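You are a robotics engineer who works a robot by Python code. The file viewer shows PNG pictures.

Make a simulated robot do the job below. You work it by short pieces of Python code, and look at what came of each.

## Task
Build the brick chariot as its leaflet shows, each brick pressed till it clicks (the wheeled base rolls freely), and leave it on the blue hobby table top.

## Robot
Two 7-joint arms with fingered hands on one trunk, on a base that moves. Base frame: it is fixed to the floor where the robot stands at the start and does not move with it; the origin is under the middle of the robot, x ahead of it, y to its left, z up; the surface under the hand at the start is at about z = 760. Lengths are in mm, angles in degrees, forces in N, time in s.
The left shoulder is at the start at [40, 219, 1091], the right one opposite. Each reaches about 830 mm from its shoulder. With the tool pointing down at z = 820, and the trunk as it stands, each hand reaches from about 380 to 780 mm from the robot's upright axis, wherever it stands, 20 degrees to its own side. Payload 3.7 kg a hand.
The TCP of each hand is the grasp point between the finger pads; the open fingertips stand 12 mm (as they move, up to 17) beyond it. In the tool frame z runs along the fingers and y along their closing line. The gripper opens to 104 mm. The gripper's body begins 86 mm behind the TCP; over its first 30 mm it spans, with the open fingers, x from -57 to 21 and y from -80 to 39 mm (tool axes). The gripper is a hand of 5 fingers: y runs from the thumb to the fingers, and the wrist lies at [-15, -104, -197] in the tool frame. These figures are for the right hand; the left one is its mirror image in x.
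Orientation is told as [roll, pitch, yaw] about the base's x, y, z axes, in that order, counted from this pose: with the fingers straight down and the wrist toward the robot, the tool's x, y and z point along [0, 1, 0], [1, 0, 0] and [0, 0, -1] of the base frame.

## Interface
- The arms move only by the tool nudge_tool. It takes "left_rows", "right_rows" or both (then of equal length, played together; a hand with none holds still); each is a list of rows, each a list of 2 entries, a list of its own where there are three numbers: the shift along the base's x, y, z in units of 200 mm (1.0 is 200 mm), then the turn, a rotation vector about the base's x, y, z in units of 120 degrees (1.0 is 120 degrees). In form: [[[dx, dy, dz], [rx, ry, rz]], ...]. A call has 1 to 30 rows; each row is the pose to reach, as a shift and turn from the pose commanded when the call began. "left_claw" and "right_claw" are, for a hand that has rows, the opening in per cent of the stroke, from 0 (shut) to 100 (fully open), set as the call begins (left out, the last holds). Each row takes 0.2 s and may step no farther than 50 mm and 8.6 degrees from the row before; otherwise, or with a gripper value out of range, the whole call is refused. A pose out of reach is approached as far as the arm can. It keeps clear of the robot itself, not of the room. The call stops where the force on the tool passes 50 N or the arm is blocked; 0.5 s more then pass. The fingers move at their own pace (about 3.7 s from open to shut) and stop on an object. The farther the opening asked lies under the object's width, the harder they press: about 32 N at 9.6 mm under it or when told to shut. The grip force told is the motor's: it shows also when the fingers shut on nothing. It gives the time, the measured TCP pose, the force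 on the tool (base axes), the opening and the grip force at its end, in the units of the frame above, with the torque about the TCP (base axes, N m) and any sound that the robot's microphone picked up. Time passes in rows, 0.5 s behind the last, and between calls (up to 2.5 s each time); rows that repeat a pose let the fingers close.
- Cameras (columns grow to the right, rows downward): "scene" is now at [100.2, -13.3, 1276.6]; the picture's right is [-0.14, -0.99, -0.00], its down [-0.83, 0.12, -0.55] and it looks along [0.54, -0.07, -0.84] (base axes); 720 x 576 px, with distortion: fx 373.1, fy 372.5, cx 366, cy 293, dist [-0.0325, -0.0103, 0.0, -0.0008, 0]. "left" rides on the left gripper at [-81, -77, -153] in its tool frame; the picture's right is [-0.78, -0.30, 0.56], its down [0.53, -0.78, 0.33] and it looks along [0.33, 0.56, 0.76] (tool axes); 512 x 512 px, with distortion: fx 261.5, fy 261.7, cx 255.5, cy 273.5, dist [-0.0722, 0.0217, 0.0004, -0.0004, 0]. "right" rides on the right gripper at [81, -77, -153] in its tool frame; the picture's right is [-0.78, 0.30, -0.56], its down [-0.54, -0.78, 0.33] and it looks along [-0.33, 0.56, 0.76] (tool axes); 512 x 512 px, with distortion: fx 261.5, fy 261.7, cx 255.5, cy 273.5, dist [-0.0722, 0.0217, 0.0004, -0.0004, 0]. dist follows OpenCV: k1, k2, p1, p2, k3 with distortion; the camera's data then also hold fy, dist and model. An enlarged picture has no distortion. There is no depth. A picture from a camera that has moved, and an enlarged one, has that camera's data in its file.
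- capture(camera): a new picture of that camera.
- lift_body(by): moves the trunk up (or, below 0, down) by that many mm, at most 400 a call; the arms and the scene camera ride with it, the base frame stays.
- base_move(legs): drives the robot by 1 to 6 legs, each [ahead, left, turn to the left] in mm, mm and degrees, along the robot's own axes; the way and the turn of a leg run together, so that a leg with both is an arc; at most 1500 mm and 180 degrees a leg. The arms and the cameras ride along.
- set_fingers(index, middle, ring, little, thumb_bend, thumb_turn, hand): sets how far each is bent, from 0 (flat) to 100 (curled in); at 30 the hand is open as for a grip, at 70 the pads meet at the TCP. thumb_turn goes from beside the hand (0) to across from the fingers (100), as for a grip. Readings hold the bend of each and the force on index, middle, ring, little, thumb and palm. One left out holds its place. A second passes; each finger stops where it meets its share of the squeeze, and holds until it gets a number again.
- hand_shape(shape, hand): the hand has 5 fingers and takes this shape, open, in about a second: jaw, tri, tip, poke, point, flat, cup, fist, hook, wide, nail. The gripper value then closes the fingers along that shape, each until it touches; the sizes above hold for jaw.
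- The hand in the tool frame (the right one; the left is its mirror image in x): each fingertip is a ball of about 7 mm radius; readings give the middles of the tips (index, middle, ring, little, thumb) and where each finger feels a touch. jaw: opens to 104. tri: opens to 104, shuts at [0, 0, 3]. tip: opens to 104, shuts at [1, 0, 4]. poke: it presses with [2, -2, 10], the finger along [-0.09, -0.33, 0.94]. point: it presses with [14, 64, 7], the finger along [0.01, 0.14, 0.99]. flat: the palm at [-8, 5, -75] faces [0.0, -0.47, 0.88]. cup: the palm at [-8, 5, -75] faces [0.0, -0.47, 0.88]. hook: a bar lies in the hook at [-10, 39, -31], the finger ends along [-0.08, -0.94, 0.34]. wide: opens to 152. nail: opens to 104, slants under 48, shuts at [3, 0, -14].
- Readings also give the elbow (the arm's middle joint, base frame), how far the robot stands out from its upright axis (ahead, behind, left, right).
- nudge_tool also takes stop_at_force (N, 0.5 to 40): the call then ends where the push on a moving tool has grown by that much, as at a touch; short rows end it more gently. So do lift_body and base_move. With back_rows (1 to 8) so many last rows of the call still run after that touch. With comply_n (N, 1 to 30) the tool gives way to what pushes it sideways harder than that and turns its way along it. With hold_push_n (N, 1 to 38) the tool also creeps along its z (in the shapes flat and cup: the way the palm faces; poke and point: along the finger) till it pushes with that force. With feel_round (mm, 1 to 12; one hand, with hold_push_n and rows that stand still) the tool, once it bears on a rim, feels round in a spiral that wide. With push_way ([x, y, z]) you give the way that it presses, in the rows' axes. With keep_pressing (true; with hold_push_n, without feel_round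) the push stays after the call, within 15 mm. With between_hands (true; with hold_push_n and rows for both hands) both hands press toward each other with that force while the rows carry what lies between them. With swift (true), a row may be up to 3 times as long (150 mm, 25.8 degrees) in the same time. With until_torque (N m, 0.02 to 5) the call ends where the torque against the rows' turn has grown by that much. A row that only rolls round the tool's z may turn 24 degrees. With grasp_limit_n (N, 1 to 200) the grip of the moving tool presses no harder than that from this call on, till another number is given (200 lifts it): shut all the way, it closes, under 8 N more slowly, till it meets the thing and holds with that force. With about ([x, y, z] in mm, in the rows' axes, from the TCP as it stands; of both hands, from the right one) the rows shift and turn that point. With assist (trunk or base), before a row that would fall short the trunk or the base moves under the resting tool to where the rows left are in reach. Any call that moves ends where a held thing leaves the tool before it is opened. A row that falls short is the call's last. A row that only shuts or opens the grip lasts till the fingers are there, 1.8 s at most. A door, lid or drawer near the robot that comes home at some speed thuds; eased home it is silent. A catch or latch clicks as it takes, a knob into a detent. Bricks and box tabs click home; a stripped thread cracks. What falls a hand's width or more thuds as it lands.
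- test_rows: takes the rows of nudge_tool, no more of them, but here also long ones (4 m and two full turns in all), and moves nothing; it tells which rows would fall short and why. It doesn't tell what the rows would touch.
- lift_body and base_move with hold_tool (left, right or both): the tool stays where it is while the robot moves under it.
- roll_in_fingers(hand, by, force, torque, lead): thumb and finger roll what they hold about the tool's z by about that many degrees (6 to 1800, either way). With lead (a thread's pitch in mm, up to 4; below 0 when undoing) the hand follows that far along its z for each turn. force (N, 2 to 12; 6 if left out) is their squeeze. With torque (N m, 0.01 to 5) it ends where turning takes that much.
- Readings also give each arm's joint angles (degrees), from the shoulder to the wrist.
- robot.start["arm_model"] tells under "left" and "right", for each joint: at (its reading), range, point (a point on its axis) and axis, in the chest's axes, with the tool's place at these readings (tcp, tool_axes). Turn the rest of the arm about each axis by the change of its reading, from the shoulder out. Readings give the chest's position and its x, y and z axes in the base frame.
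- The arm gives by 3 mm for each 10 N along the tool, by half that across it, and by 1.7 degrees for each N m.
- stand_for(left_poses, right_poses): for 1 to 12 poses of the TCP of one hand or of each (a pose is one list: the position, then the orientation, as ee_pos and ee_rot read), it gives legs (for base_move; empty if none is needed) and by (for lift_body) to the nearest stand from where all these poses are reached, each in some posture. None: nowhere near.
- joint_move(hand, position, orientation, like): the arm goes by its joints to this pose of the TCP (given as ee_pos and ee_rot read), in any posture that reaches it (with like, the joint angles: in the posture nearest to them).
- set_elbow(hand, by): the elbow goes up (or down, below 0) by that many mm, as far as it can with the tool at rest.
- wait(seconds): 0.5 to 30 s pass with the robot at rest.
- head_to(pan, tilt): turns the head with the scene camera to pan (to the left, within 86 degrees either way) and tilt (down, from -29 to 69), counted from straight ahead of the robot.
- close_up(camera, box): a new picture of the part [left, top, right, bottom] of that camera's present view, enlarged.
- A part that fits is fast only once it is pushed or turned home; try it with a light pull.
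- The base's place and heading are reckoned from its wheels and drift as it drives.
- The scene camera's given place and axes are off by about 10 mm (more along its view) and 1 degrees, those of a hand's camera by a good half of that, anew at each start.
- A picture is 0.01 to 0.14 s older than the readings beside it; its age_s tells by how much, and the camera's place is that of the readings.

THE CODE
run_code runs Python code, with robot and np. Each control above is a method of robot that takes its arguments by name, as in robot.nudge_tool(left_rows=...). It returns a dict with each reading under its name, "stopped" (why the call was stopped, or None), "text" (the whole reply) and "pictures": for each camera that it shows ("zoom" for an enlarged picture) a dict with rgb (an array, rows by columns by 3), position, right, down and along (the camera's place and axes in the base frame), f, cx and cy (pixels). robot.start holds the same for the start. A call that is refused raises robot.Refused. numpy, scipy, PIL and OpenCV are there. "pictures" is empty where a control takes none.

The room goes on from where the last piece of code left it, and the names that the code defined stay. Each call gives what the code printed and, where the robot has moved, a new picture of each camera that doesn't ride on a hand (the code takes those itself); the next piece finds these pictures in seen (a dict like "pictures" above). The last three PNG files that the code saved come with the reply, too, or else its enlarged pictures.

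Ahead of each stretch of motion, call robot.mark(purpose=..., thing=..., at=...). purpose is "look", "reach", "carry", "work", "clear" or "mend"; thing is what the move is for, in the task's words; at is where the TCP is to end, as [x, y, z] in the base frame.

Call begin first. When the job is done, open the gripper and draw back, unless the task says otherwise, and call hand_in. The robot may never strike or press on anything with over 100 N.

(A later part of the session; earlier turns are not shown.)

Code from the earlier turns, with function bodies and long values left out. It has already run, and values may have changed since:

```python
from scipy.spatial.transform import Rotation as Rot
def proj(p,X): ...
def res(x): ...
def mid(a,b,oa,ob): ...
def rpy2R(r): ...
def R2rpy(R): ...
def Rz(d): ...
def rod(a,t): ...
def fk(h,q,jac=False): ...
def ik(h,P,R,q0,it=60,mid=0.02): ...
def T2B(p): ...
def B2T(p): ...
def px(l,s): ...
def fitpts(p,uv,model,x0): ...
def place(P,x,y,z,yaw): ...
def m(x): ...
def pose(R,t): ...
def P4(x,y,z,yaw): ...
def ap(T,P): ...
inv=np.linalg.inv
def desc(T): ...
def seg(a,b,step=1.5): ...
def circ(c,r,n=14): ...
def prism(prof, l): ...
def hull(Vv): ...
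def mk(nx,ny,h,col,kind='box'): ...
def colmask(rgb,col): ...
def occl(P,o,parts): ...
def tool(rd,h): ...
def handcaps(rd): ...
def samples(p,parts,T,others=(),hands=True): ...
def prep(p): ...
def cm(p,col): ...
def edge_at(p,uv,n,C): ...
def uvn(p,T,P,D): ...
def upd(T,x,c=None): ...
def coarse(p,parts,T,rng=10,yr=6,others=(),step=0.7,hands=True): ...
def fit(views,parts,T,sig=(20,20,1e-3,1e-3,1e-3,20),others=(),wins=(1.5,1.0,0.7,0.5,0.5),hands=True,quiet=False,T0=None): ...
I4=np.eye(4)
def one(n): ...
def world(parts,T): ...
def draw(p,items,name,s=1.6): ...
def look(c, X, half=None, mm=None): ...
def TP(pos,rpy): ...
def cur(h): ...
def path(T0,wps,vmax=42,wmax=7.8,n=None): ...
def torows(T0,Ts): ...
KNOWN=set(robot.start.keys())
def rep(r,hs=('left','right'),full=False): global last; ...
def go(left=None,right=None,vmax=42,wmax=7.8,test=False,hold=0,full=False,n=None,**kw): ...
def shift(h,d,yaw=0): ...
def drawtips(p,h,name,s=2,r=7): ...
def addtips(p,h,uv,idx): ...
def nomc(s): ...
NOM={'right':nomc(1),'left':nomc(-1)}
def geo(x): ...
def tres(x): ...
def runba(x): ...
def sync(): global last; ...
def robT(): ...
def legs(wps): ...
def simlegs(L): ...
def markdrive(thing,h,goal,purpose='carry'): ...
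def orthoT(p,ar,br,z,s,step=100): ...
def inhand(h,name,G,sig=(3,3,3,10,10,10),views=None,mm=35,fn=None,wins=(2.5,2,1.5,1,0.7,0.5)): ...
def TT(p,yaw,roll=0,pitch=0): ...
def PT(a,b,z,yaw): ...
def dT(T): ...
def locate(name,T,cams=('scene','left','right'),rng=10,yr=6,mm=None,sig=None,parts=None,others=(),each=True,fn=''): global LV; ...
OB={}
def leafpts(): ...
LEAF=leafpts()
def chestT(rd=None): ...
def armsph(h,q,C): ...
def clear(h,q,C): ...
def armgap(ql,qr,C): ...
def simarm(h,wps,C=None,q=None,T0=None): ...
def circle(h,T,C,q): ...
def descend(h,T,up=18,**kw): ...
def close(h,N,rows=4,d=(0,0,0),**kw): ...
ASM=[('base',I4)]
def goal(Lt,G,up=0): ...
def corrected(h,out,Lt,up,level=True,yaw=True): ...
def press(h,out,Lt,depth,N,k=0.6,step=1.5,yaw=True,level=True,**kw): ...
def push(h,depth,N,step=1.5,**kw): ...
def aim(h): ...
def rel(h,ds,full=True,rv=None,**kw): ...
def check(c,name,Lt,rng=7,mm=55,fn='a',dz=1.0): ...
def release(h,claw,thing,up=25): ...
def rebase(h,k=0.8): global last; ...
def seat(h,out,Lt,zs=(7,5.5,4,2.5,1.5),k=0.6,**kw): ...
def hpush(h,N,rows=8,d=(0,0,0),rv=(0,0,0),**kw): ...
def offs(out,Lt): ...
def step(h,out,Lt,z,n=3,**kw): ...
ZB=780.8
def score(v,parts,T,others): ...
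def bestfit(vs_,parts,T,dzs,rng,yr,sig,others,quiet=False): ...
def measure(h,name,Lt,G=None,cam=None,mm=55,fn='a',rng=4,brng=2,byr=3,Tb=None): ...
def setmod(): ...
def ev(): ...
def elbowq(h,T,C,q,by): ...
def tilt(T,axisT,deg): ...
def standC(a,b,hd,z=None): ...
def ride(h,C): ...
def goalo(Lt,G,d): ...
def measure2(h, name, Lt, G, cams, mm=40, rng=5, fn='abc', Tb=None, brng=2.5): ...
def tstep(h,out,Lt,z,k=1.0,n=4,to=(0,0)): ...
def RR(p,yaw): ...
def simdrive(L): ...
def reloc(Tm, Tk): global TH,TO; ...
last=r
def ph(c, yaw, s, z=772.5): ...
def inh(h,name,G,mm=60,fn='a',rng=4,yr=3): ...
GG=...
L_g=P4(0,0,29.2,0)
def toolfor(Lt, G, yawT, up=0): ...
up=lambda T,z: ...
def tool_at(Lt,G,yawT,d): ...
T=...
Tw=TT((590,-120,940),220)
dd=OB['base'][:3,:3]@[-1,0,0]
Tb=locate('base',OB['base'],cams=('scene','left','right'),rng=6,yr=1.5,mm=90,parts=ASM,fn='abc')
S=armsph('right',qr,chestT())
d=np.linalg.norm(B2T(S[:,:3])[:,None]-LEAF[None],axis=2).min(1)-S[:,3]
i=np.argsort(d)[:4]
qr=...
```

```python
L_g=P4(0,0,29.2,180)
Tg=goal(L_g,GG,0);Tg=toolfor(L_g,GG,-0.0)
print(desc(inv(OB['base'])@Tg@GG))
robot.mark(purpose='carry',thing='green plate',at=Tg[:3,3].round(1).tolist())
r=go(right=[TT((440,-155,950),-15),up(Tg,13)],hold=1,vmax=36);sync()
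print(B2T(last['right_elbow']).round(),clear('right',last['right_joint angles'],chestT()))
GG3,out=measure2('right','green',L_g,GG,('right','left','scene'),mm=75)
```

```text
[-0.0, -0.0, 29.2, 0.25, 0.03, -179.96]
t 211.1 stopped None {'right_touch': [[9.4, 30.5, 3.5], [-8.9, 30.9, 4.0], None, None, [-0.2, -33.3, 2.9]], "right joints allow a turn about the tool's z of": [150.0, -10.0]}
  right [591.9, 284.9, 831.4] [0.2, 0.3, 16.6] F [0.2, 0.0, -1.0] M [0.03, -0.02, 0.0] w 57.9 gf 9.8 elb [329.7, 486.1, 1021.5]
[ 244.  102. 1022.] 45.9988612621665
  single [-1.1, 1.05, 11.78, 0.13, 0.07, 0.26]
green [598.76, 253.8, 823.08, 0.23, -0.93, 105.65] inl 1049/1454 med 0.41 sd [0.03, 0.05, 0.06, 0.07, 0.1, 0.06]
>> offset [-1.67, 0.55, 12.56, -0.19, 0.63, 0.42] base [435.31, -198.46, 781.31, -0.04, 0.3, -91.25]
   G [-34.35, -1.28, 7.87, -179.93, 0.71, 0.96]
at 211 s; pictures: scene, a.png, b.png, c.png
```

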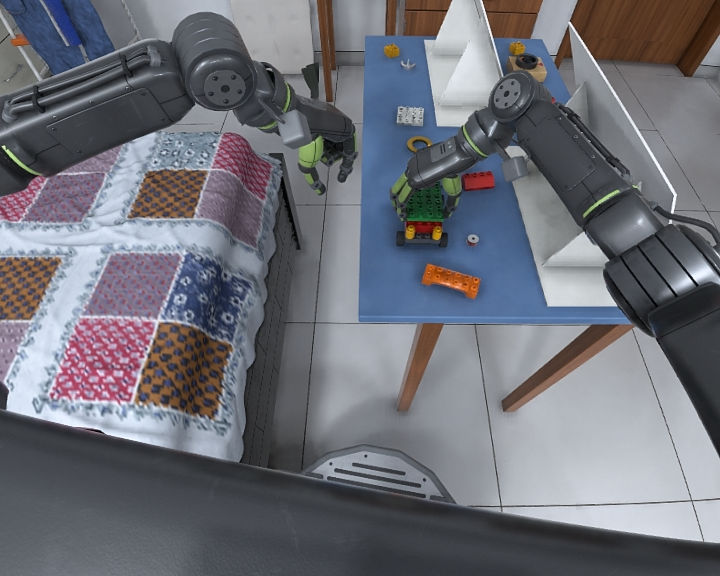

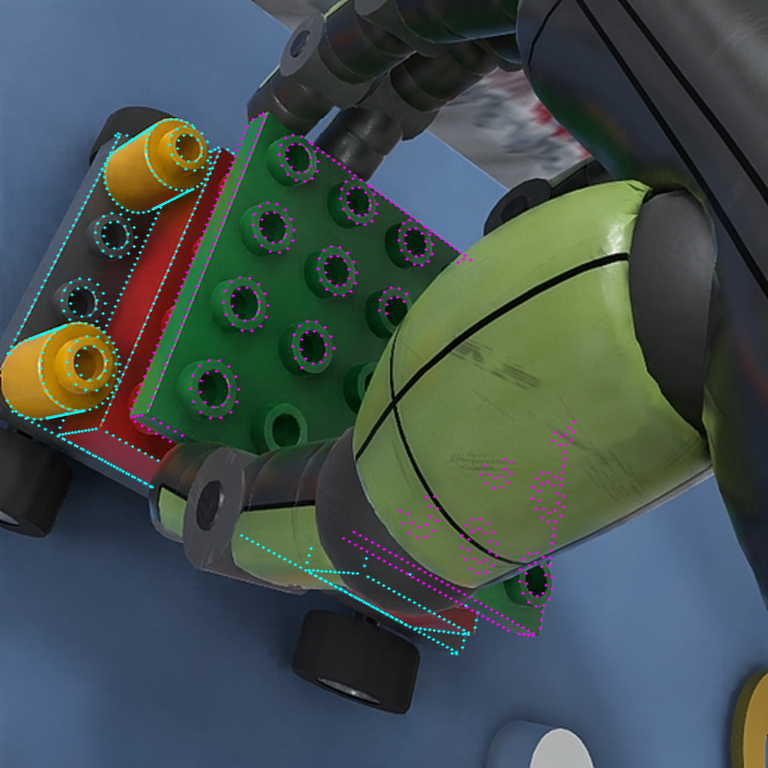

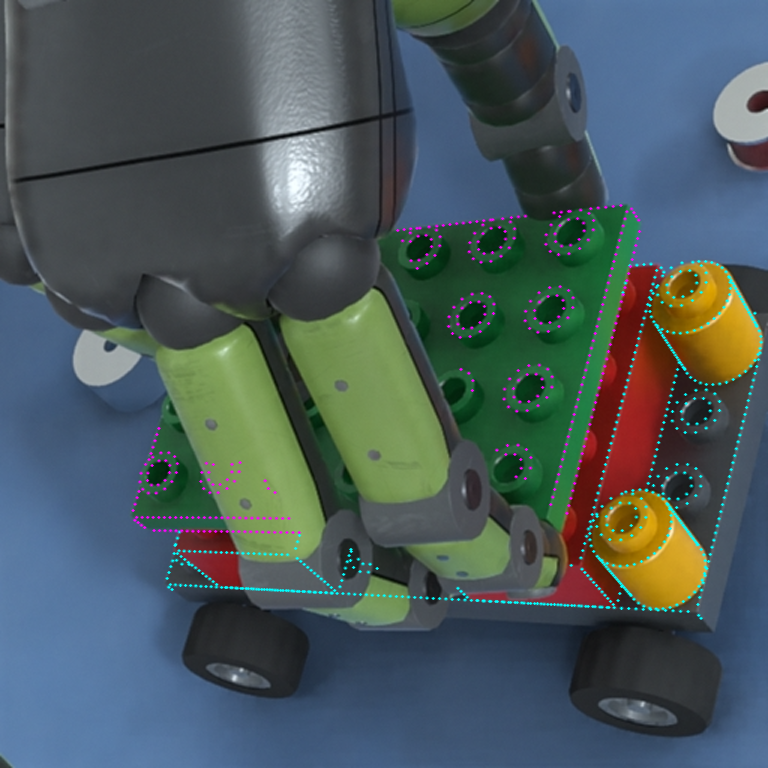

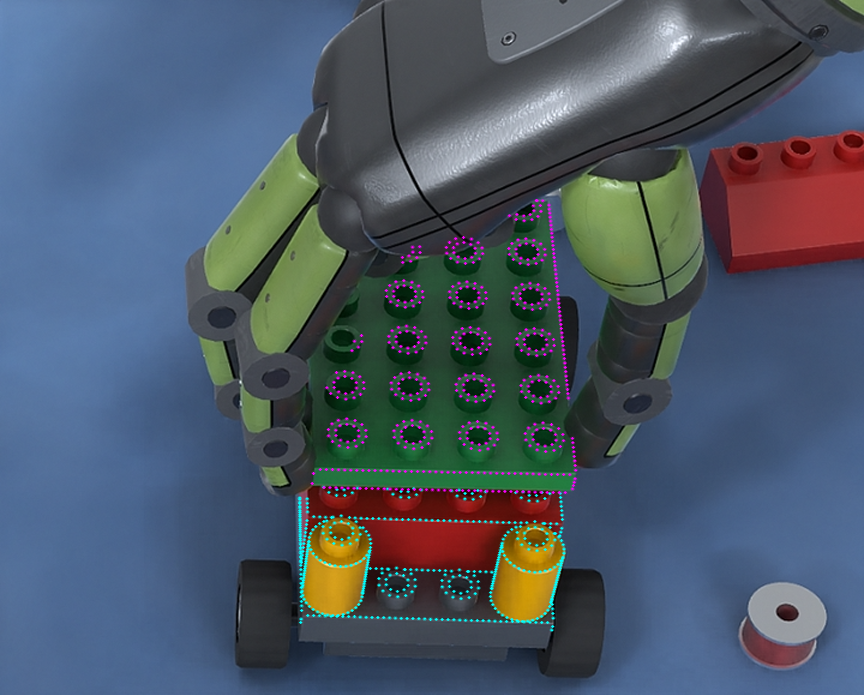

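```python
def edges(p,parts,T,others,win):
    prep(p);P,D,C=samples(p,parts,T,others)
    if len(P)<5: return None
    sc=p['f']/((T[:3,3]-p['position'])@p['along']);w=max(2.5,win*sc);o=np.arange(-w,w+.01,0.5)
    uv,n=uvn(p,T,P,D);g=edge_at(p,uv[:,None]+n[:,None]*o[None,:,None],n,C)
    pk=np.zeros_like(g);pk[:,1:-1]=np.where((g[:,1:-1]>=g[:,:-2])&(g[:,1:-1]>g[:,2:]),g[:,1:-1],0)
    i=(pk*np.exp(-0.7*(o/w)**2)).argmax(1);r=np.arange(len(P));k=pk[r,i]>1.5;i=np.clip(i,1,len(o)-2)
    a,b,c=g[r,i-1],g[r,i],g[r,i+1];off=o[i]+0.25*(a-c)/(a-2*b+c-1e-6)
    if k.sum()<3: return None
    return (p,P[k],n[k],(uv+n*off[:,None])[k],np.sqrt(np.minimum(b[k],10)/10))
def joint(VS,As,E,name,wins=(1.3,1,.8,.6,.5,.4),sigE=(3,3,3,6,6,6)):
    nc=len(VS);As=list(As);A0=[OB['base']]*nc;E0=E.copy();sig=np.r_[np.tile([10,10,2,.35,.35,3],nc),sigE]
    dif=lambda T,T0:np.r_[T[:3,3]-T0[:3,3],np.degrees(Rot.from_matrix(T[:3,:3]@T0[:3,:3].T).as_rotvec())]
    for win in wins:
        obs=[]
        for i,vs_ in enumerate(VS):
            for v in vs_:
                for hd,o in((0,edges(v,ASM,As[i],[(name,As[i]@E)],win)),(1,edges(v,one(name),As[i]@E,world(ASM,As[i]),win))):
                    if o: obs.append((i,hd,o))
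        def f(x):
            A=[upd(As[i],x[6*i:6*i+6]) for i in range(nc)];E1=upd(E,x[-6:])
            return np.concatenate([((proj(p,ap(A[i]@E1 if hd else A[i],P))-q)*n).sum(1)*w for i,hd,(p,P,n,q,w) in obs])
        x=np.zeros(6*nc+6);d0=np.concatenate([dif(a,b) for a,b in zip(As+[E],A0+[E0])])
        for it in range(4):
            r=f(x);Jm=np.array([(f(x+0.01*e)-r)/0.01 for e in np.eye(len(x))]).T;s=max(0.5,1.5*np.median(abs(r)));w=1/(1+(r/s)**2)/(2.5*s)**2
            Hs=Jm.T@(Jm*w[:,None])+np.diag(1/sig**2);x=x-np.linalg.solve(Hs,Jm.T@(w*r)+(x+d0)/sig**2)
        r=f(x);As=[upd(As[i],x[6*i:6*i+6]) for i in range(nc)];E=upd(E,x[-6:])
    sc=sum(score(v,ASM+[(name,E)],As[i],()) for i,vs_ in enumerate(VS) for v in vs_[:1])
    return As,E,sc,np.median(abs(r)),np.sqrt(np.diag(inv(Hs)))[-6:]
def measure3(h,name,Lt,G,cams,mm=70,rng=4,brng=2.5,fn='abc',E=None,zc=None):
    rd=name=='round';E=inv(OB['base'])@cur(h)@G if E is None else E;VS=[];As=[]
    cz=ap(OB['base'],[Lt[0,3]*0.4-5,Lt[1,3]*0.4,zc if zc is not None else Lt[2,3]*0.75+5])
    for j,c in enumerate(cams):
        v=look(c,cz,mm=mm)
        if j==0:
            Tb=bestfit([v],one(name),OB['base']@E,(0,),brng,0 if rd else 3,(3,3,2,6,6,1e-3 if rd else 6),world(ASM,OB['base']),quiet=True)
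            A_=bestfit([v],ASM,OB['base'],(-1,1),rng,1.5,(10,10,2,.3,.3,10),[(name,Tb)],quiet=True);E=inv(A_)@Tb;print('  single',offs([(A_,Tb,v)],Lt).tolist())
        else:
            A_=bestfit([v],ASM+[(name,E)],OB['base'],(0,),rng+1,1.5,(10,10,1,.3,.3,10),(),quiet=True)
        VS.append([v]);As.append(A_)
    ry=As[0][:3,:3].T@((As[0]@E)[:3,3]-VS[0][0]['position']);ry/=np.linalg.norm(ry);R_=[]
    for s in(-1.2,0,1.2):
        res_=joint(VS,As,pose(E[:3,:3],E[:3,3]+s*ry),name,sigE=(3,3,3,6,6,1e-3 if rd else 6));R_.append(res_)
        print('   try',offs([(I4,res_[1],0)],Lt).tolist(),'score %.3f med %.2f'%res_[2:4])
    As,E,sc,md,sd=max(R_,key=lambda r:r[2])
    out=[(As[0],As[0]@E,VS[0][0])];print('>> offset',offs(out,Lt).tolist(),'sd',sd.round(2).tolist());print('   bases',[dT(a) for a in As])
    for v,a,n in zip(VS,As,fn): draw(v[0],[(ASM,a),(one(name),a@E)],n+'.png',1.5 if v[0]['cam']!='scene' else 1.2)
    d=desc(As[0]);OB['base']=P4(d[0],d[1],ZB,d[5]);G=inv(cur(h))@As[0]@E;print('   G',desc(G));return G,out
GG3,out=measure3('right','green',L_g,GG,('right','left','scene'))
```

```text
single [-1.22, 0.98, 11.91, 0.09, 0.15, 0.24]
   try [-1.74, 0.54, 12.69, -0.19, 0.59, 0.35] score 7.986 med 0.45
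   try [-1.74, 0.53, 12.68, -0.18, 0.59, 0.35] score 7.984 med 0.45
   try [-1.73, 0.54, 12.69, -0.19, 0.6, 0.35] score 7.986 med 0.46
>> offset [-1.74, 0.54, 12.69, -0.19, 0.59, 0.35] sd [0.07, 0.06, 0.12, 0.15, 0.11, 0.07]
   bases [[435.41, -198.73, 780.96, -0.07, 0.2, -91.29], [435.15, -199.62, 779.58, 0.12, 0.34, -91.28], [435.2, -199.34, 779.9, -0.05, 0.2, -91.27]]
   G [-34.48, -1.17, 8.09, -179.91, 0.57, 1.06]
at 211 s; pictures: a.png, b.png, c.png
```

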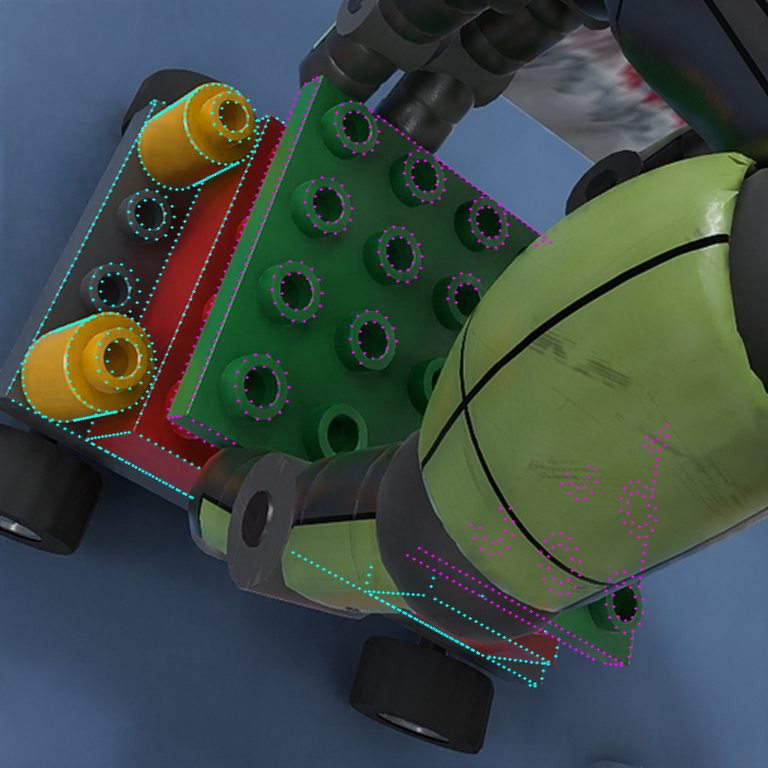

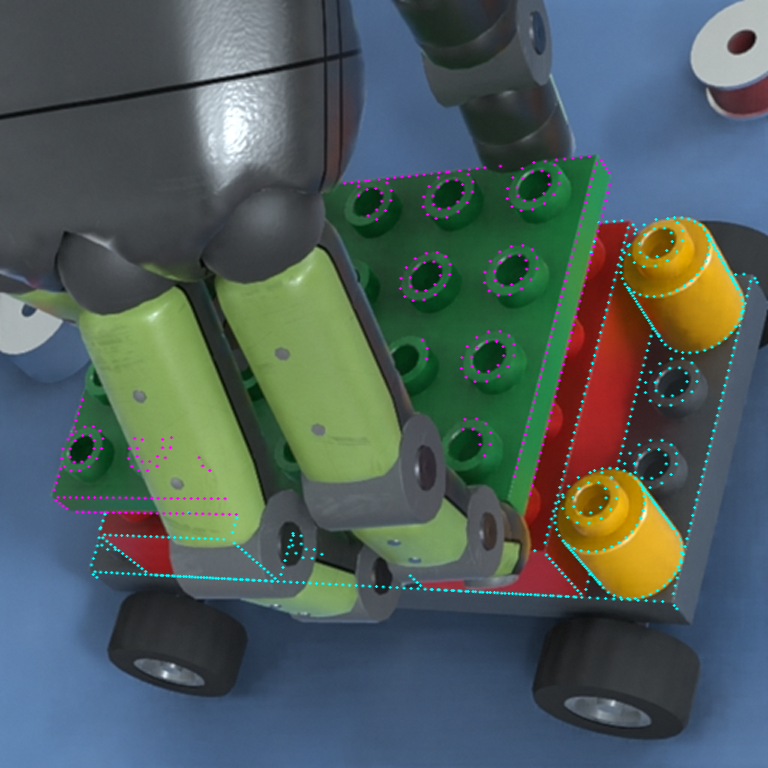

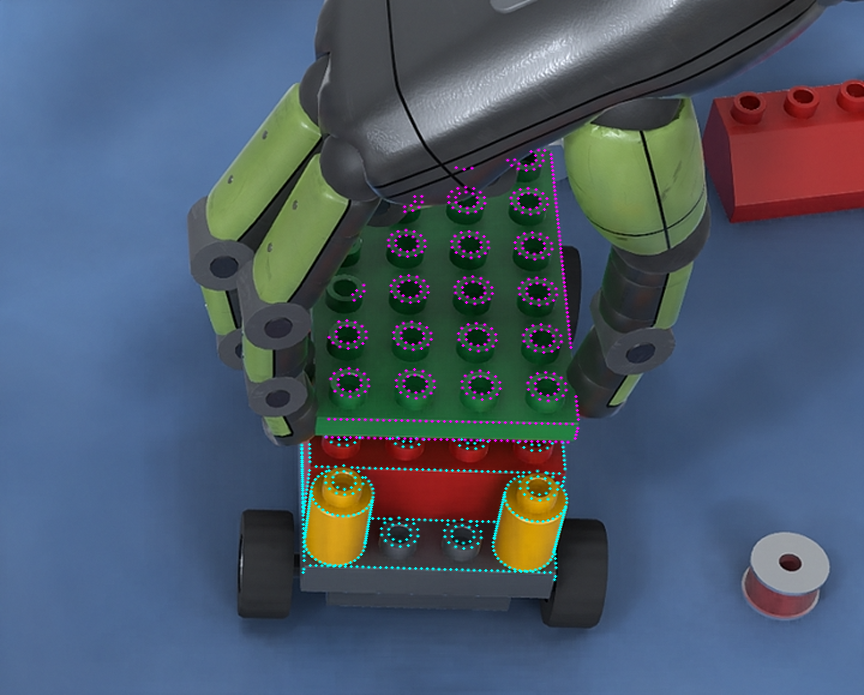

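```python
def rstep(h,out,Lt,z,kr=(0.8,0.8,1),n=4,to=(0,0),**kw):
    o=offs(out,Lt);Rb=OB['base'][:3,:3];rv=Rb@(-o[3:]*np.array(kr));r_=out[0][1][:3,3]-cur(h)[:3,3]
    d=Rb@[to[0]-o[0],to[1]-o[1],z-o[2]]-np.cross(np.radians(rv),r_);s=[np.sin(np.pi/2*(i+1)/n) for i in range(n)]
    r=rep(robot.nudge_tool(**{h+'_rows':[[(d*k/200).tolist(),(rv*k/120).tolist()] for k in s]},**kw),[h]);sync();return r
KNOWN=set(KNOWN)|{'left_touch','right_touch',"right joints allow a turn about the tool's z of","left joints allow a turn about the tool's z of"}
rstep('right',out,L_g,5.7)
GG3,out=measure3('right','green',L_g,GG3,('right','left','scene'))
```

```text
t 212.4 stopped None {}
  right [590.2, 282.1, 822.5] [-0.2, -0.2, 16.1] F [0.0, 0.5, -1.3] M [0.0, 0.0, -0.01] w 57.9 gf 9.9 elb [331.3, 486.9, 1021.9]
  single [2.36, -0.73, 4.21, 0.41, 0.46, -0.46]
   try [1.51, -1.19, 5.43, 0.2, 0.32, -0.3] score 7.924 med 0.44
   try [1.51, -1.2, 5.4, 0.2, 0.34, -0.31] score 7.924 med 0.45
   try [1.58, -1.22, 5.35, 0.2, 0.41, -0.32] score 7.922 med 0.47
>> offset [1.51, -1.19, 5.43, 0.2, 0.32, -0.3] sd [0.07, 0.06, 0.13, 0.15, 0.12, 0.07]
   bases [[436.48, -197.99, 780.54, -0.02, -0.05, -91.23], [435.2, -199.66, 779.66, 0.08, 0.3, -91.29], [435.27, -199.37, 780.07, -0.04, 0.09, -91.27]]
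   G [-34.36, -1.21, 7.99, -179.96, 0.41, 1.09]
at 212 s; pictures: scene, a.png, b.png, c.png
```

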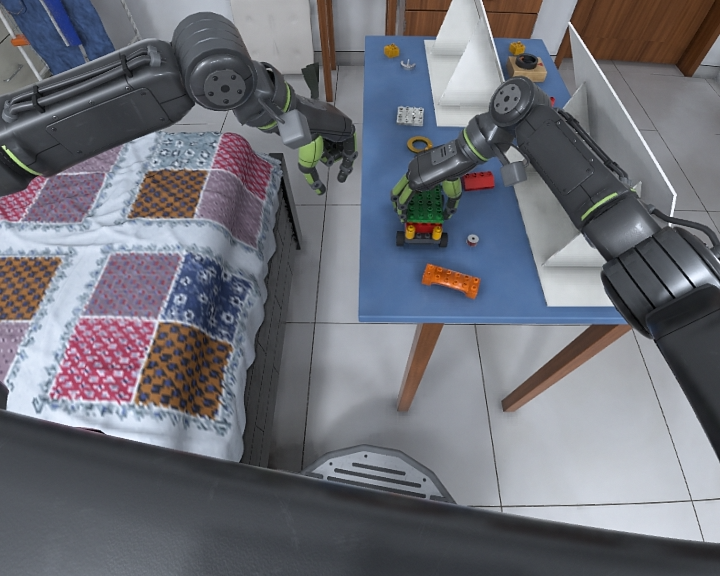

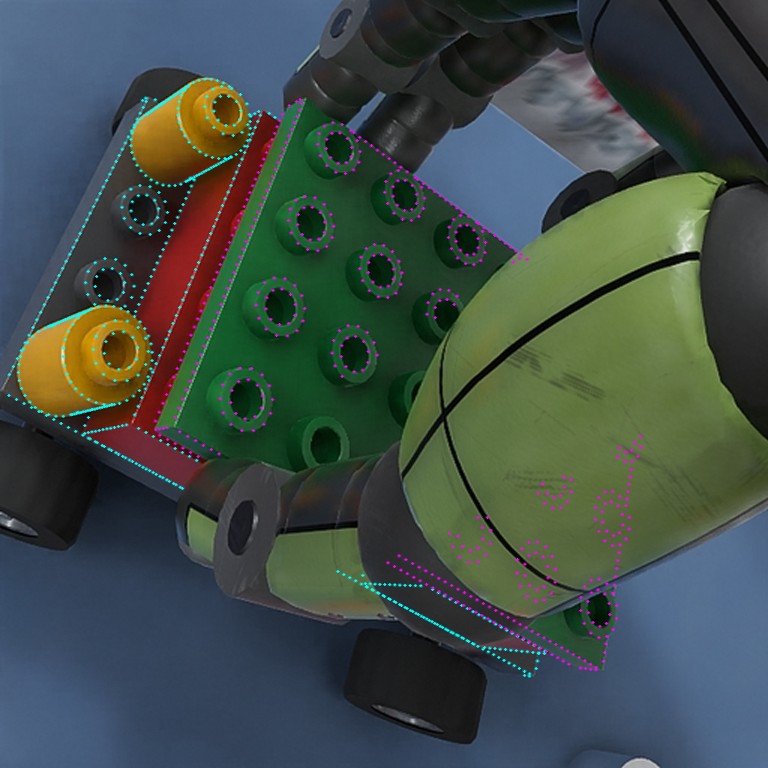

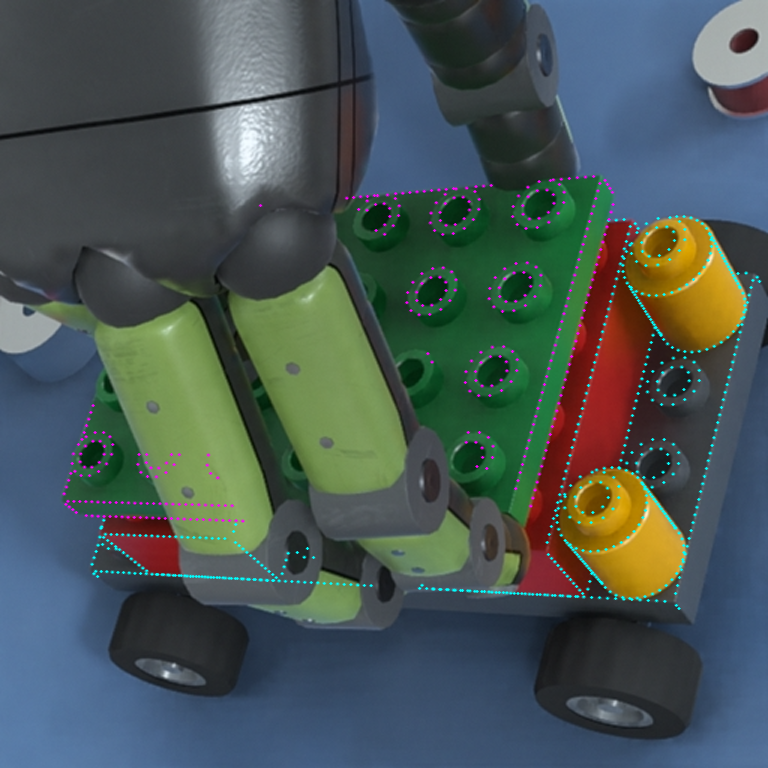

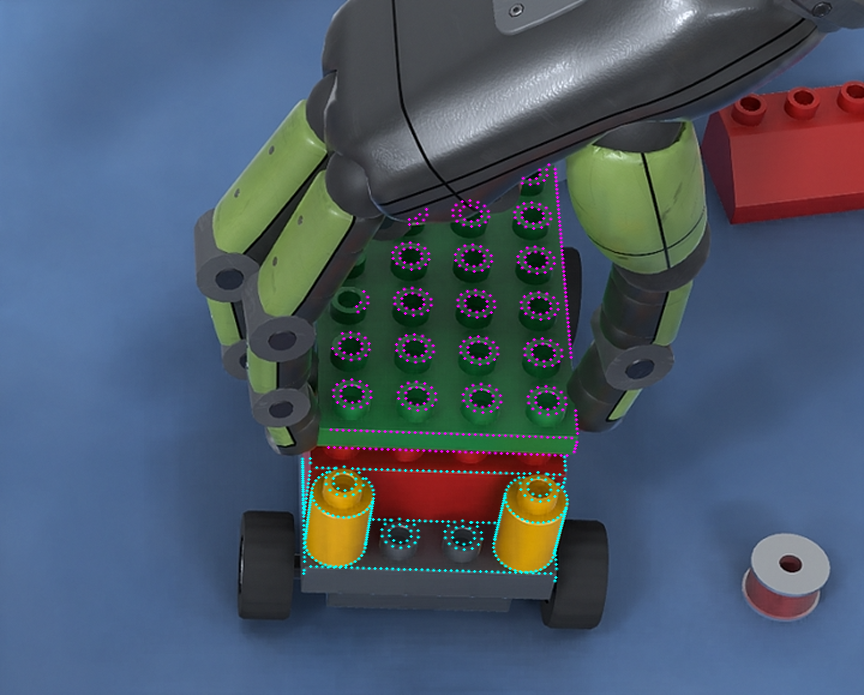

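```python
tstep('right',out,L_g,5.3,k=0.85)
GG3,out=measure3('right','green',L_g,GG3,('right','left','scene'))
```

```text
t 213.5 stopped None {}
  right [592.3, 285.0, 823.1] [-0.2, -0.2, 16.1] F [0.0, 0.0, -0.7] M [0.02, 0.03, 0.03] w 57.9 gf 10.0 elb [329.5, 488.8, 1022.0]
  single [0.08, 0.83, 4.81, 0.59, -0.3, -1.3]
   try [-0.42, 0.52, 5.39, 0.31, 0.19, -1.11] score 8.076 med 0.43
   try [-0.42, 0.52, 5.39, 0.32, 0.19, -1.11] score 8.076 med 0.42
   try [-0.42, 0.52, 5.39, 0.32, 0.19, -1.11] score 8.076 med 0.43
>> offset [-0.42, 0.52, 5.39, 0.31, 0.19, -1.11] sd [0.06, 0.05, 0.12, 0.14, 0.11, 0.07]
   bases [[436.19, -198.31, 779.56, 0.01, 0.11, -91.19], [435.08, -199.73, 779.49, 0.06, 0.29, -91.26], [435.38, -199.11, 780.27, -0.05, 0.24, -91.31]]
   G [-33.82, -1.72, 8.1, 179.97, 0.54, 1.95]
at 214 s; pictures: scene, a.png, b.png, c.png
```

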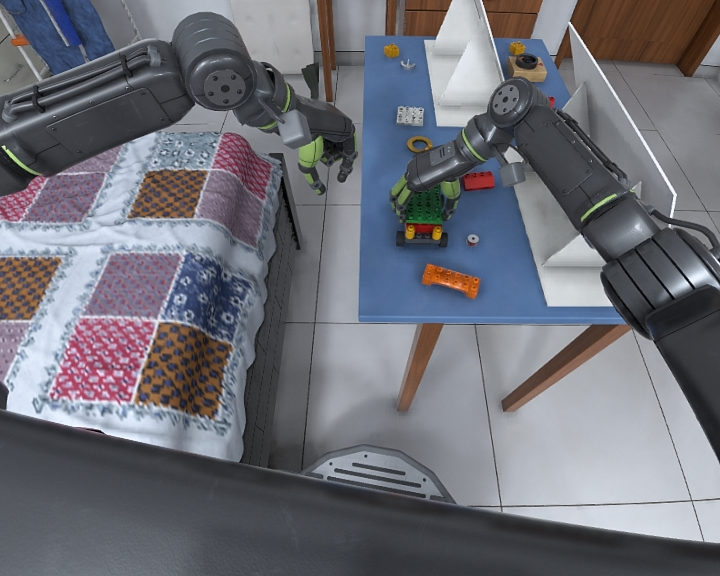

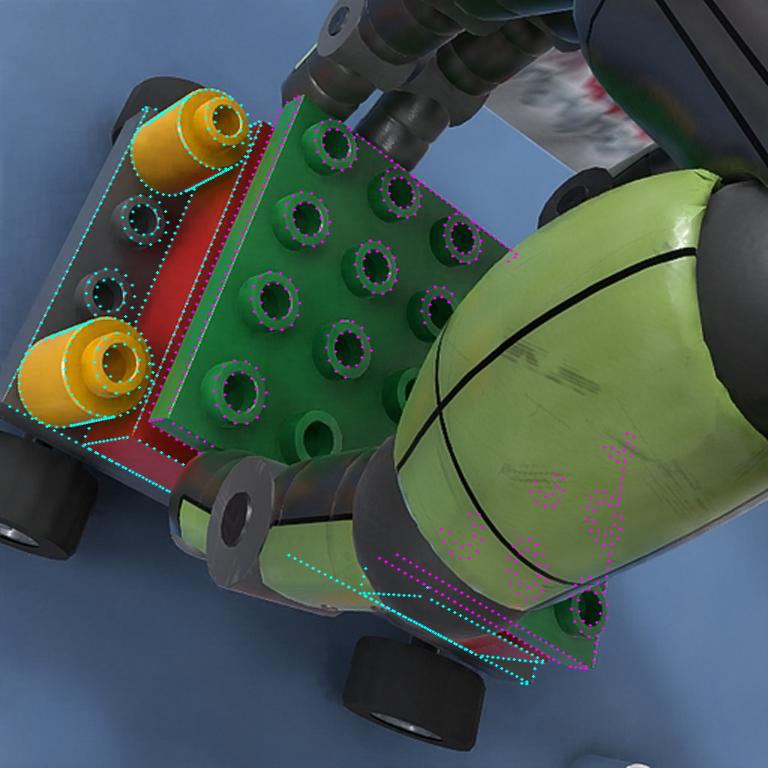

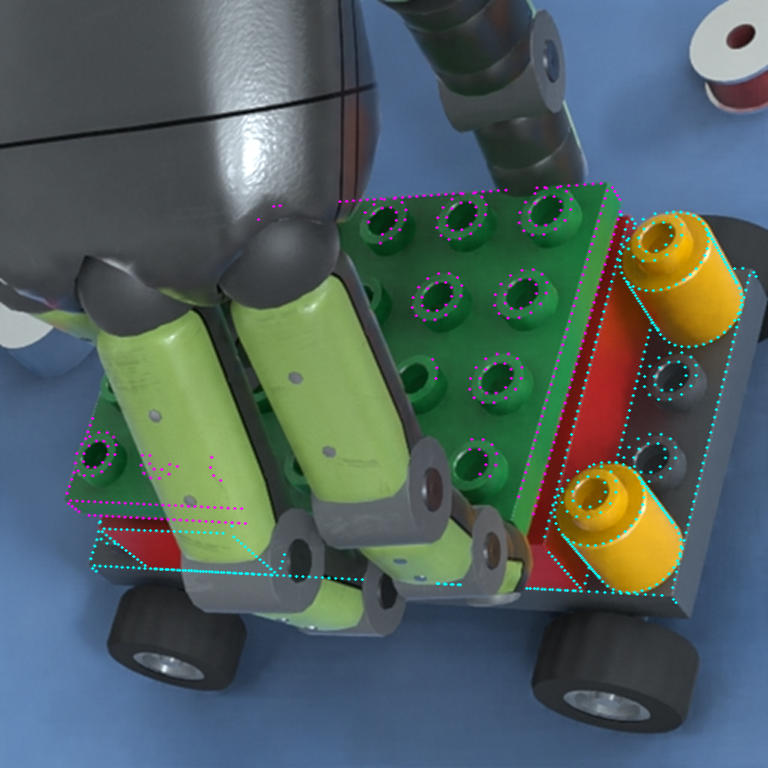

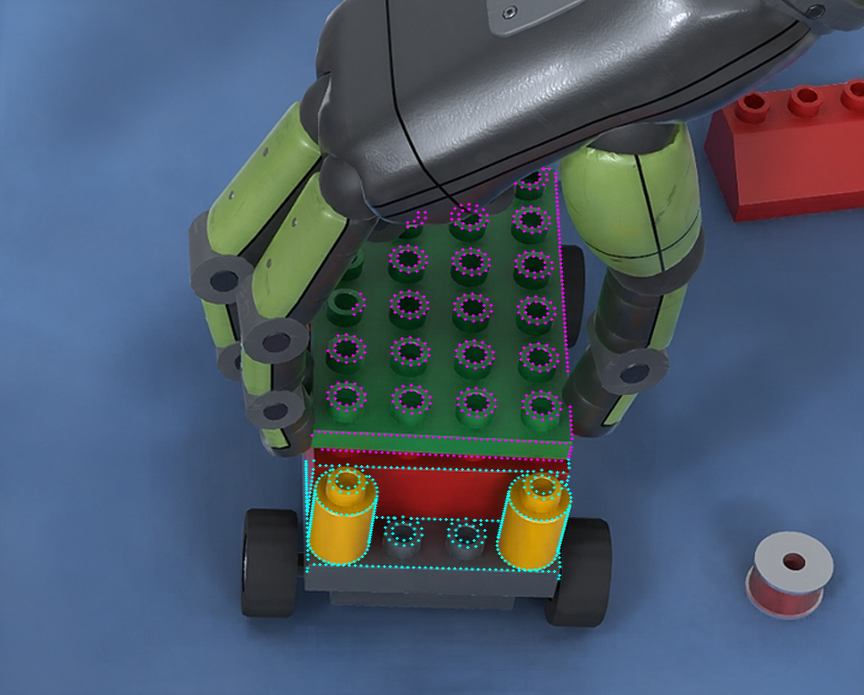

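```python
rstep('right',out,L_g,5.1,kr=(0,0,0.7),to=(-0.3,0.35))
GG3,out=measure3('right','green',L_g,GG3,('right','left','scene'))
```

```text
t 214.8 stopped None {}
  right [591.6, 285.2, 823.7] [-0.6, -0.1, 17.1] F [0.7, 0.5, -1.0] M [0.0, -0.03, -0.02] w 58.8 gf 10.3 elb [328.3, 486.7, 1021.2]
  single [0.87, 0.78, 4.06, 0.28, -0.01, 1.61]
   try [0.32, 0.4, 4.67, 0.08, 0.32, 1.76] score 7.982 med 0.48
   try [0.33, 0.41, 4.66, 0.07, 0.32, 1.77] score 7.982 med 0.47
   try [0.33, 0.41, 4.66, 0.08, 0.33, 1.76] score 7.982 med 0.48
>> offset [0.33, 0.41, 4.66, 0.07, 0.32, 1.77] sd [0.07, 0.06, 0.12, 0.16, 0.12, 0.07]
   bases [[436.06, -199.83, 781.03, -0.03, 0.19, -91.12], [435.03, -199.71, 779.52, 0.07, 0.25, -91.29], [435.31, -199.25, 780.23, -0.03, 0.13, -91.35]]
   G [-34.46, -0.5, 8.51, -179.9, 1.11, 0.06]
at 215 s; pictures: scene, a.png, b.png, c.png
```

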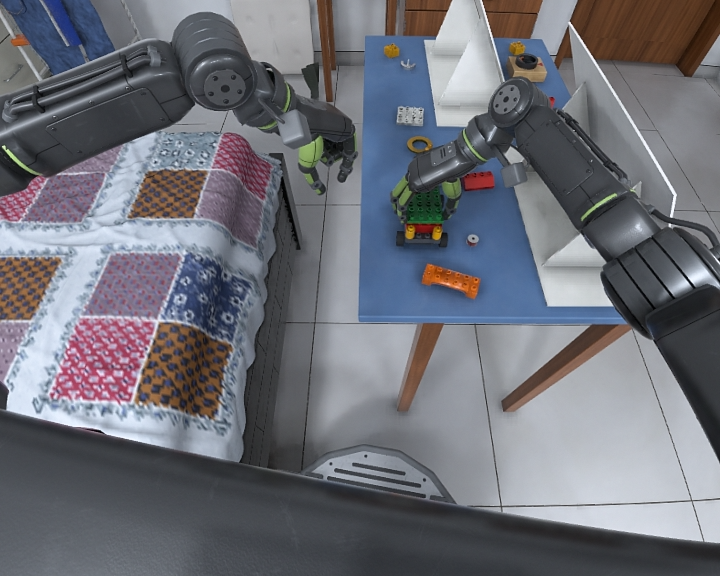

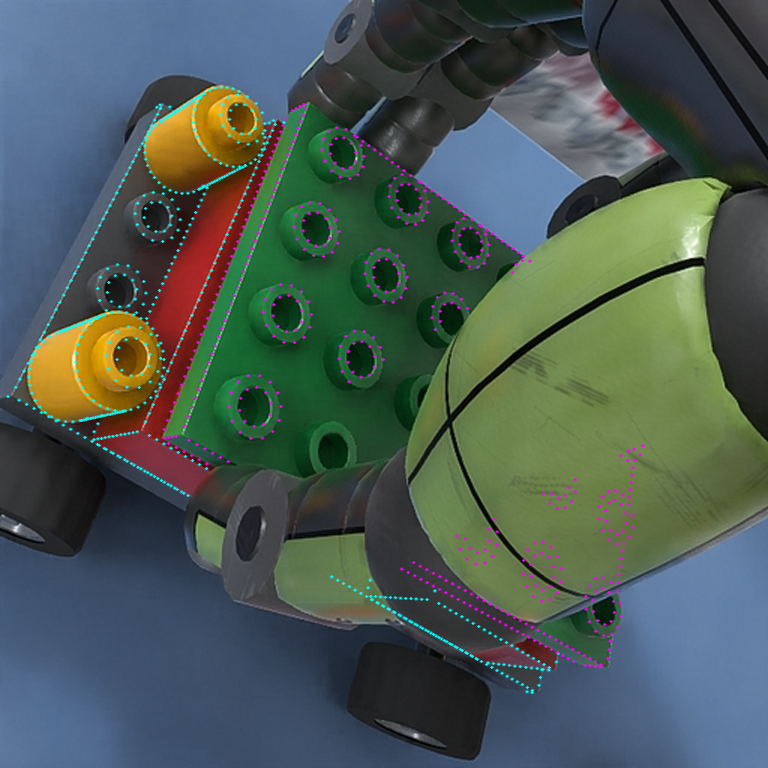

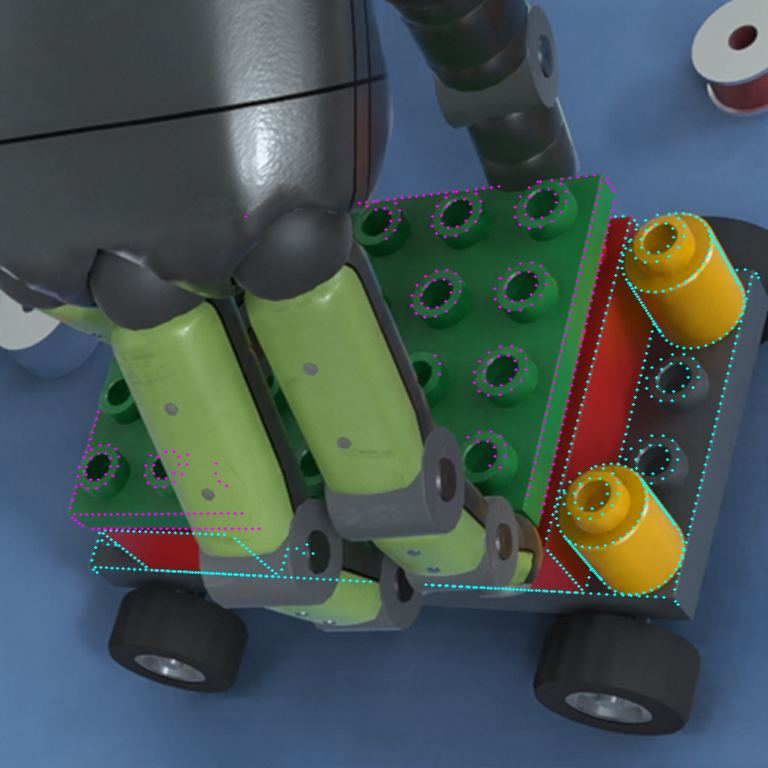

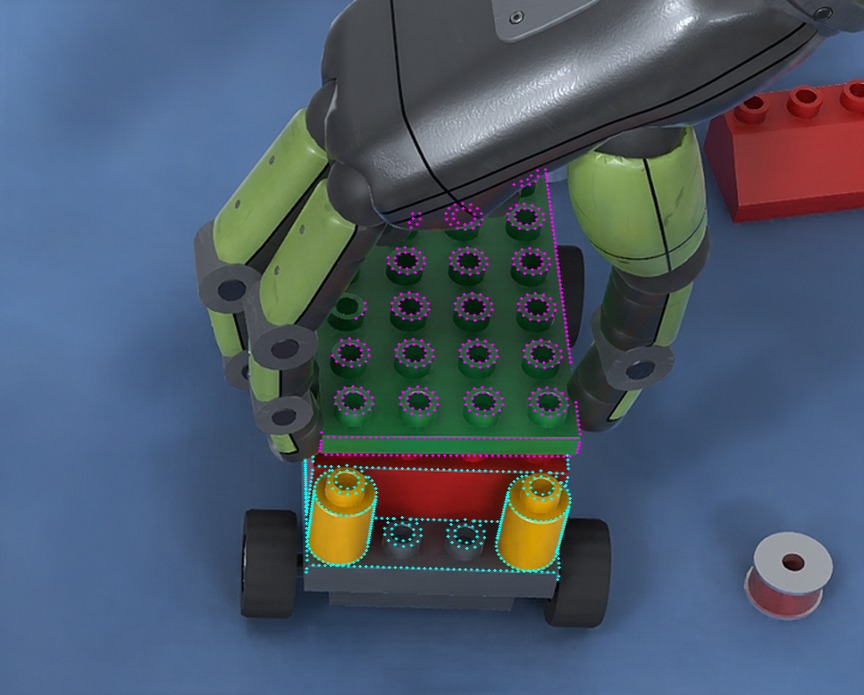

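```python
rstep('right',out,L_g,4.3,kr=(0,0,0.55),to=(0.2,0.25),n=5)
GG3,out=measure3('right','green',L_g,GG3,('right','left','scene'))
```

```text
t 216.2 stopped None {}
  right [592.7, 284.5, 822.5] [-0.4, 0.0, 16.1] F [0.2, -0.1, -0.9] M [0.0, -0.01, -0.02] w 57.4 gf 10.4 elb [328.9, 486.5, 1018.9]
  single [0.25, 0.75, 3.68, -0.18, 0.49, -1.29]
   try [-0.57, 0.29, 4.59, -0.28, 0.5, -1.18] score 7.979 med 0.43
   try [-0.55, 0.29, 4.58, -0.28, 0.5, -1.17] score 7.974 med 0.45
   try [-0.48, 0.29, 4.54, -0.31, 0.57, -1.16] score 7.978 med 0.50
>> offset [-0.57, 0.29, 4.59, -0.28, 0.5, -1.18] sd [0.07, 0.06, 0.12, 0.14, 0.12, 0.07]
   bases [[435.41, -200.41, 780.77, 0.03, 0.01, -91.26], [435.15, -199.63, 779.68, 0.08, 0.34, -91.29], [435.34, -199.26, 780.11, -0.01, 0.19, -91.28]]
   G [-33.54, -1.59, 8.28, -179.66, 0.98, 2.03]
at 216 s; pictures: scene, a.png, b.png, c.png
```

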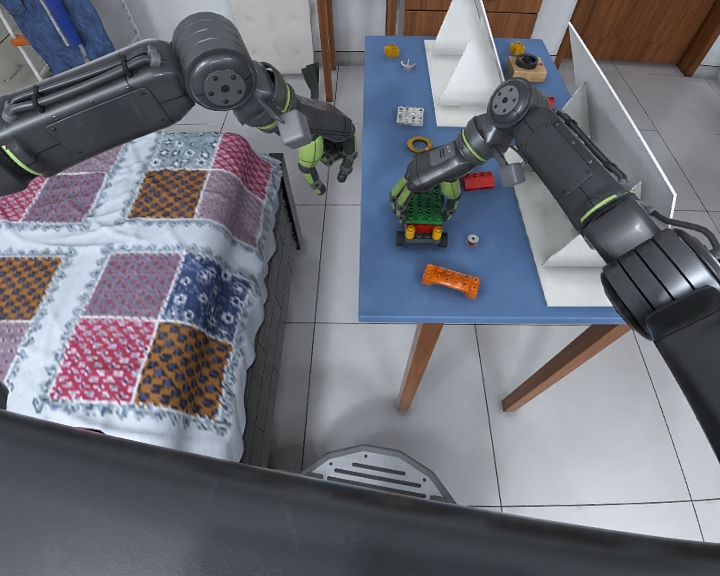

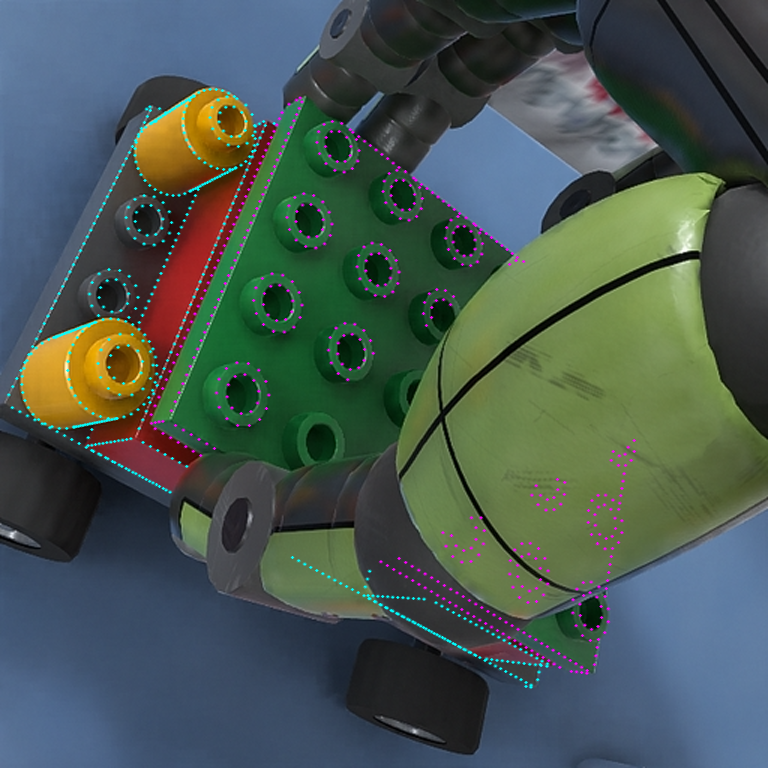

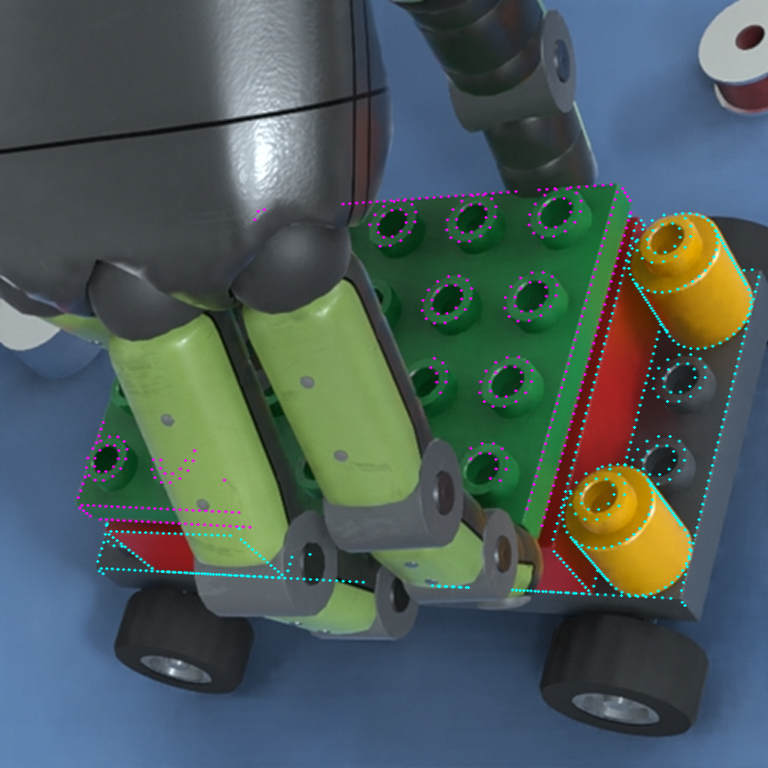

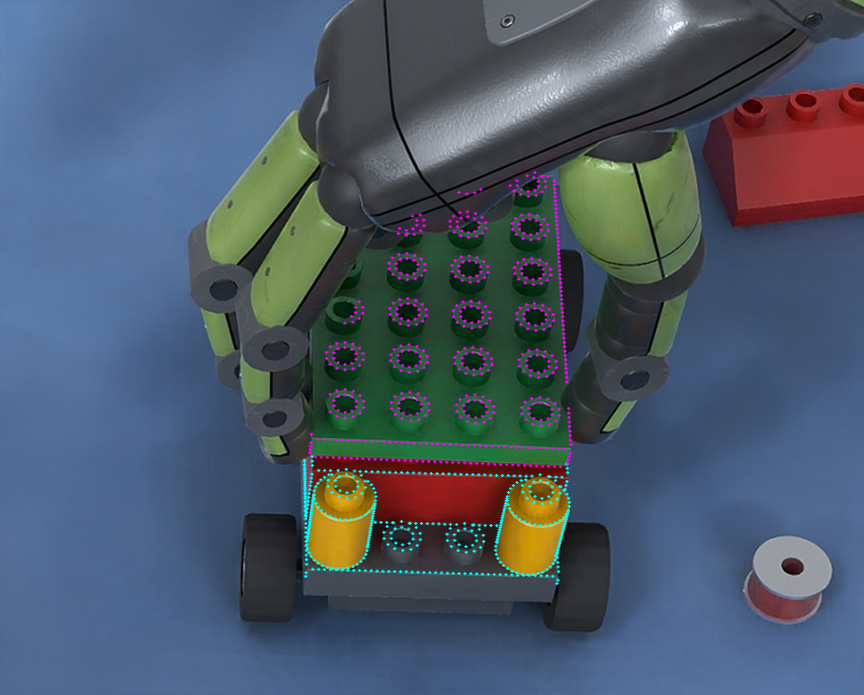

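```python
for i in range(3):
    Gx=inh('right','green',GG3,mm=60,fn='',rng=1,yr=1.5)
print(last['right_fingertips'],last['right_finger forces'],last['right_bend'])
for i in range(3):
    r=rep(robot.wait(seconds=0.5),['right'],True)
    Gx=inh('right','green',GG3,mm=60,fn='',rng=1,yr=1.5)
```

```text
green [599.78, 250.65, 814.07, 0.01, -0.21, 103.93] inl 338/523 med 0.36 sd [0.13, 0.11, 0.17, 0.12, 0.15, 0.07]
   G [-34.01, -1.27, 8.78, -179.91, 0.67, 2.13]
green [599.79, 250.64, 814.06, 0.0, -0.2, 103.93] inl 337/522 med 0.36 sd [0.13, 0.11, 0.17, 0.12, 0.15, 0.07]
   G [-34.02, -1.27, 8.79, -179.91, 0.67, 2.13]
green [599.77, 250.64, 814.07, 0.0, -0.2, 103.92] inl 339/523 med 0.36 sd [0.13, 0.1, 0.17, 0.12, 0.15, 0.07]
   G [-34.02, -1.28, 8.78, -179.91, 0.66, 2.14]
[[8.7, 34.7, 3.9], [-8.0, 35.9, 3.9], [-25.0, -3.7, -66.2], [-37.6, -5.4, -70.8], [0.8, -38.6, 3.1]] [5.8, 4.2, 0.0, 0.0, 10.0, 0.0] [48.0, 48.0, 100.0, 100.0, 49.0, 99.0]
t 216.7 stopped None {'left_mean force': [0.0, 0.35, -0.09], 'right_mean force': [-0.18, -0.54, -0.13]}
  right [592.6, 284.1, 822.4] [-0.5, 0.0, 16.1] F [0.2, 0.2, -0.4] M [-0.01, 0.03, -0.02] w 57.4 gf 10.1 elb [328.9, 486.5, 1018.9]
    tips [[8.7, 34.7, 3.9], [-8.0, 35.9, 3.9], [-25.0, -3.7, -66.2], [-37.6, -5.4, -70.8], [0.8, -38.6, 3.1]] ff [5.1, 4.3, 0.0, 0.0, 9.4, 0.0] q [63.4, 6.9, -53.1, 46.3, 83.1, -79.5, -71.6]
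green [599.72, 250.15, 814.1, 0.16, -0.08, 104.02] inl 328/534 med 0.39 sd [0.14, 0.11, 0.18, 0.13, 0.16, 0.07]
   G [-34.52, -2.57, 8.6, -179.83, 0.58, 2.08]
t 217.2 stopped None {'left_mean force': [0.07, -0.07, 0.42], 'right_mean force': [0.25, 0.11, -0.13]}
  right [592.6, 284.1, 822.4] [-0.5, 0.0, 16.1] F [-0.8, -0.9, -0.1] M [-0.04, 0.01, -0.01] w 57.4 gf 10.0 elb [328.9, 486.5, 1018.9]
    tips [[8.7, 34.7, 3.9], [-8.0, 35.9, 3.9], [-25.0, -3.7, -66.2], [-37.6, -5.4, -70.8], [0.5, -38.1, 2.9]] ff [5.3, 4.2, 0.0, 0.0, 9.5, 0.0] q [63.4, 6.9, -53.1, 46.3, 83.1, -79.5, -71.6]
green [599.68, 250.08, 814.09, 0.14, -0.06, 104.08] inl 327/537 med 0.36 sd [0.13, 0.1, 0.17, 0.12, 0.15, 0.07]
   G [-34.58, -2.63, 8.61, -179.85, 0.56, 2.02]
t 217.7 stopped None {'left_mean force': [-0.15, 0.11, 0.02], 'right_mean force': [-0.36, -0.23, -0.21]}
  right [592.6, 284.1, 822.4] [-0.4, 0.0, 16.1] F [-0.2, 0.0, 0.0] M [0.03, 0.01, -0.02] w 57.4 gf 10.1 elb [328.9, 486.5, 1018.9]
    tips [[8.7, 34.7, 3.9], [-8.0, 35.9, 3.9], [-25.0, -3.7, -66.2], [-37.6, -5.4, -70.8], [0.5, -38.1, 2.9]] ff [5.1, 4.3, 0.1, 0.0, 9.5, 0.1] q [63.4, 6.9, -53.1, 46.3, 83.1, -79.5, -71.6]
green [599.67, 250.11, 814.09, 0.13, -0.09, 104.1] inl 332/537 med 0.39 sd [0.14, 0.11, 0.18, 0.13, 0.16, 0.07]
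   G [-34.56, -2.64, 8.55, -179.86, 0.49, 2.0]
at 218 s; pictures: scene, 919_zoom.png, 922_zoom.png, 925_zoom.png
```

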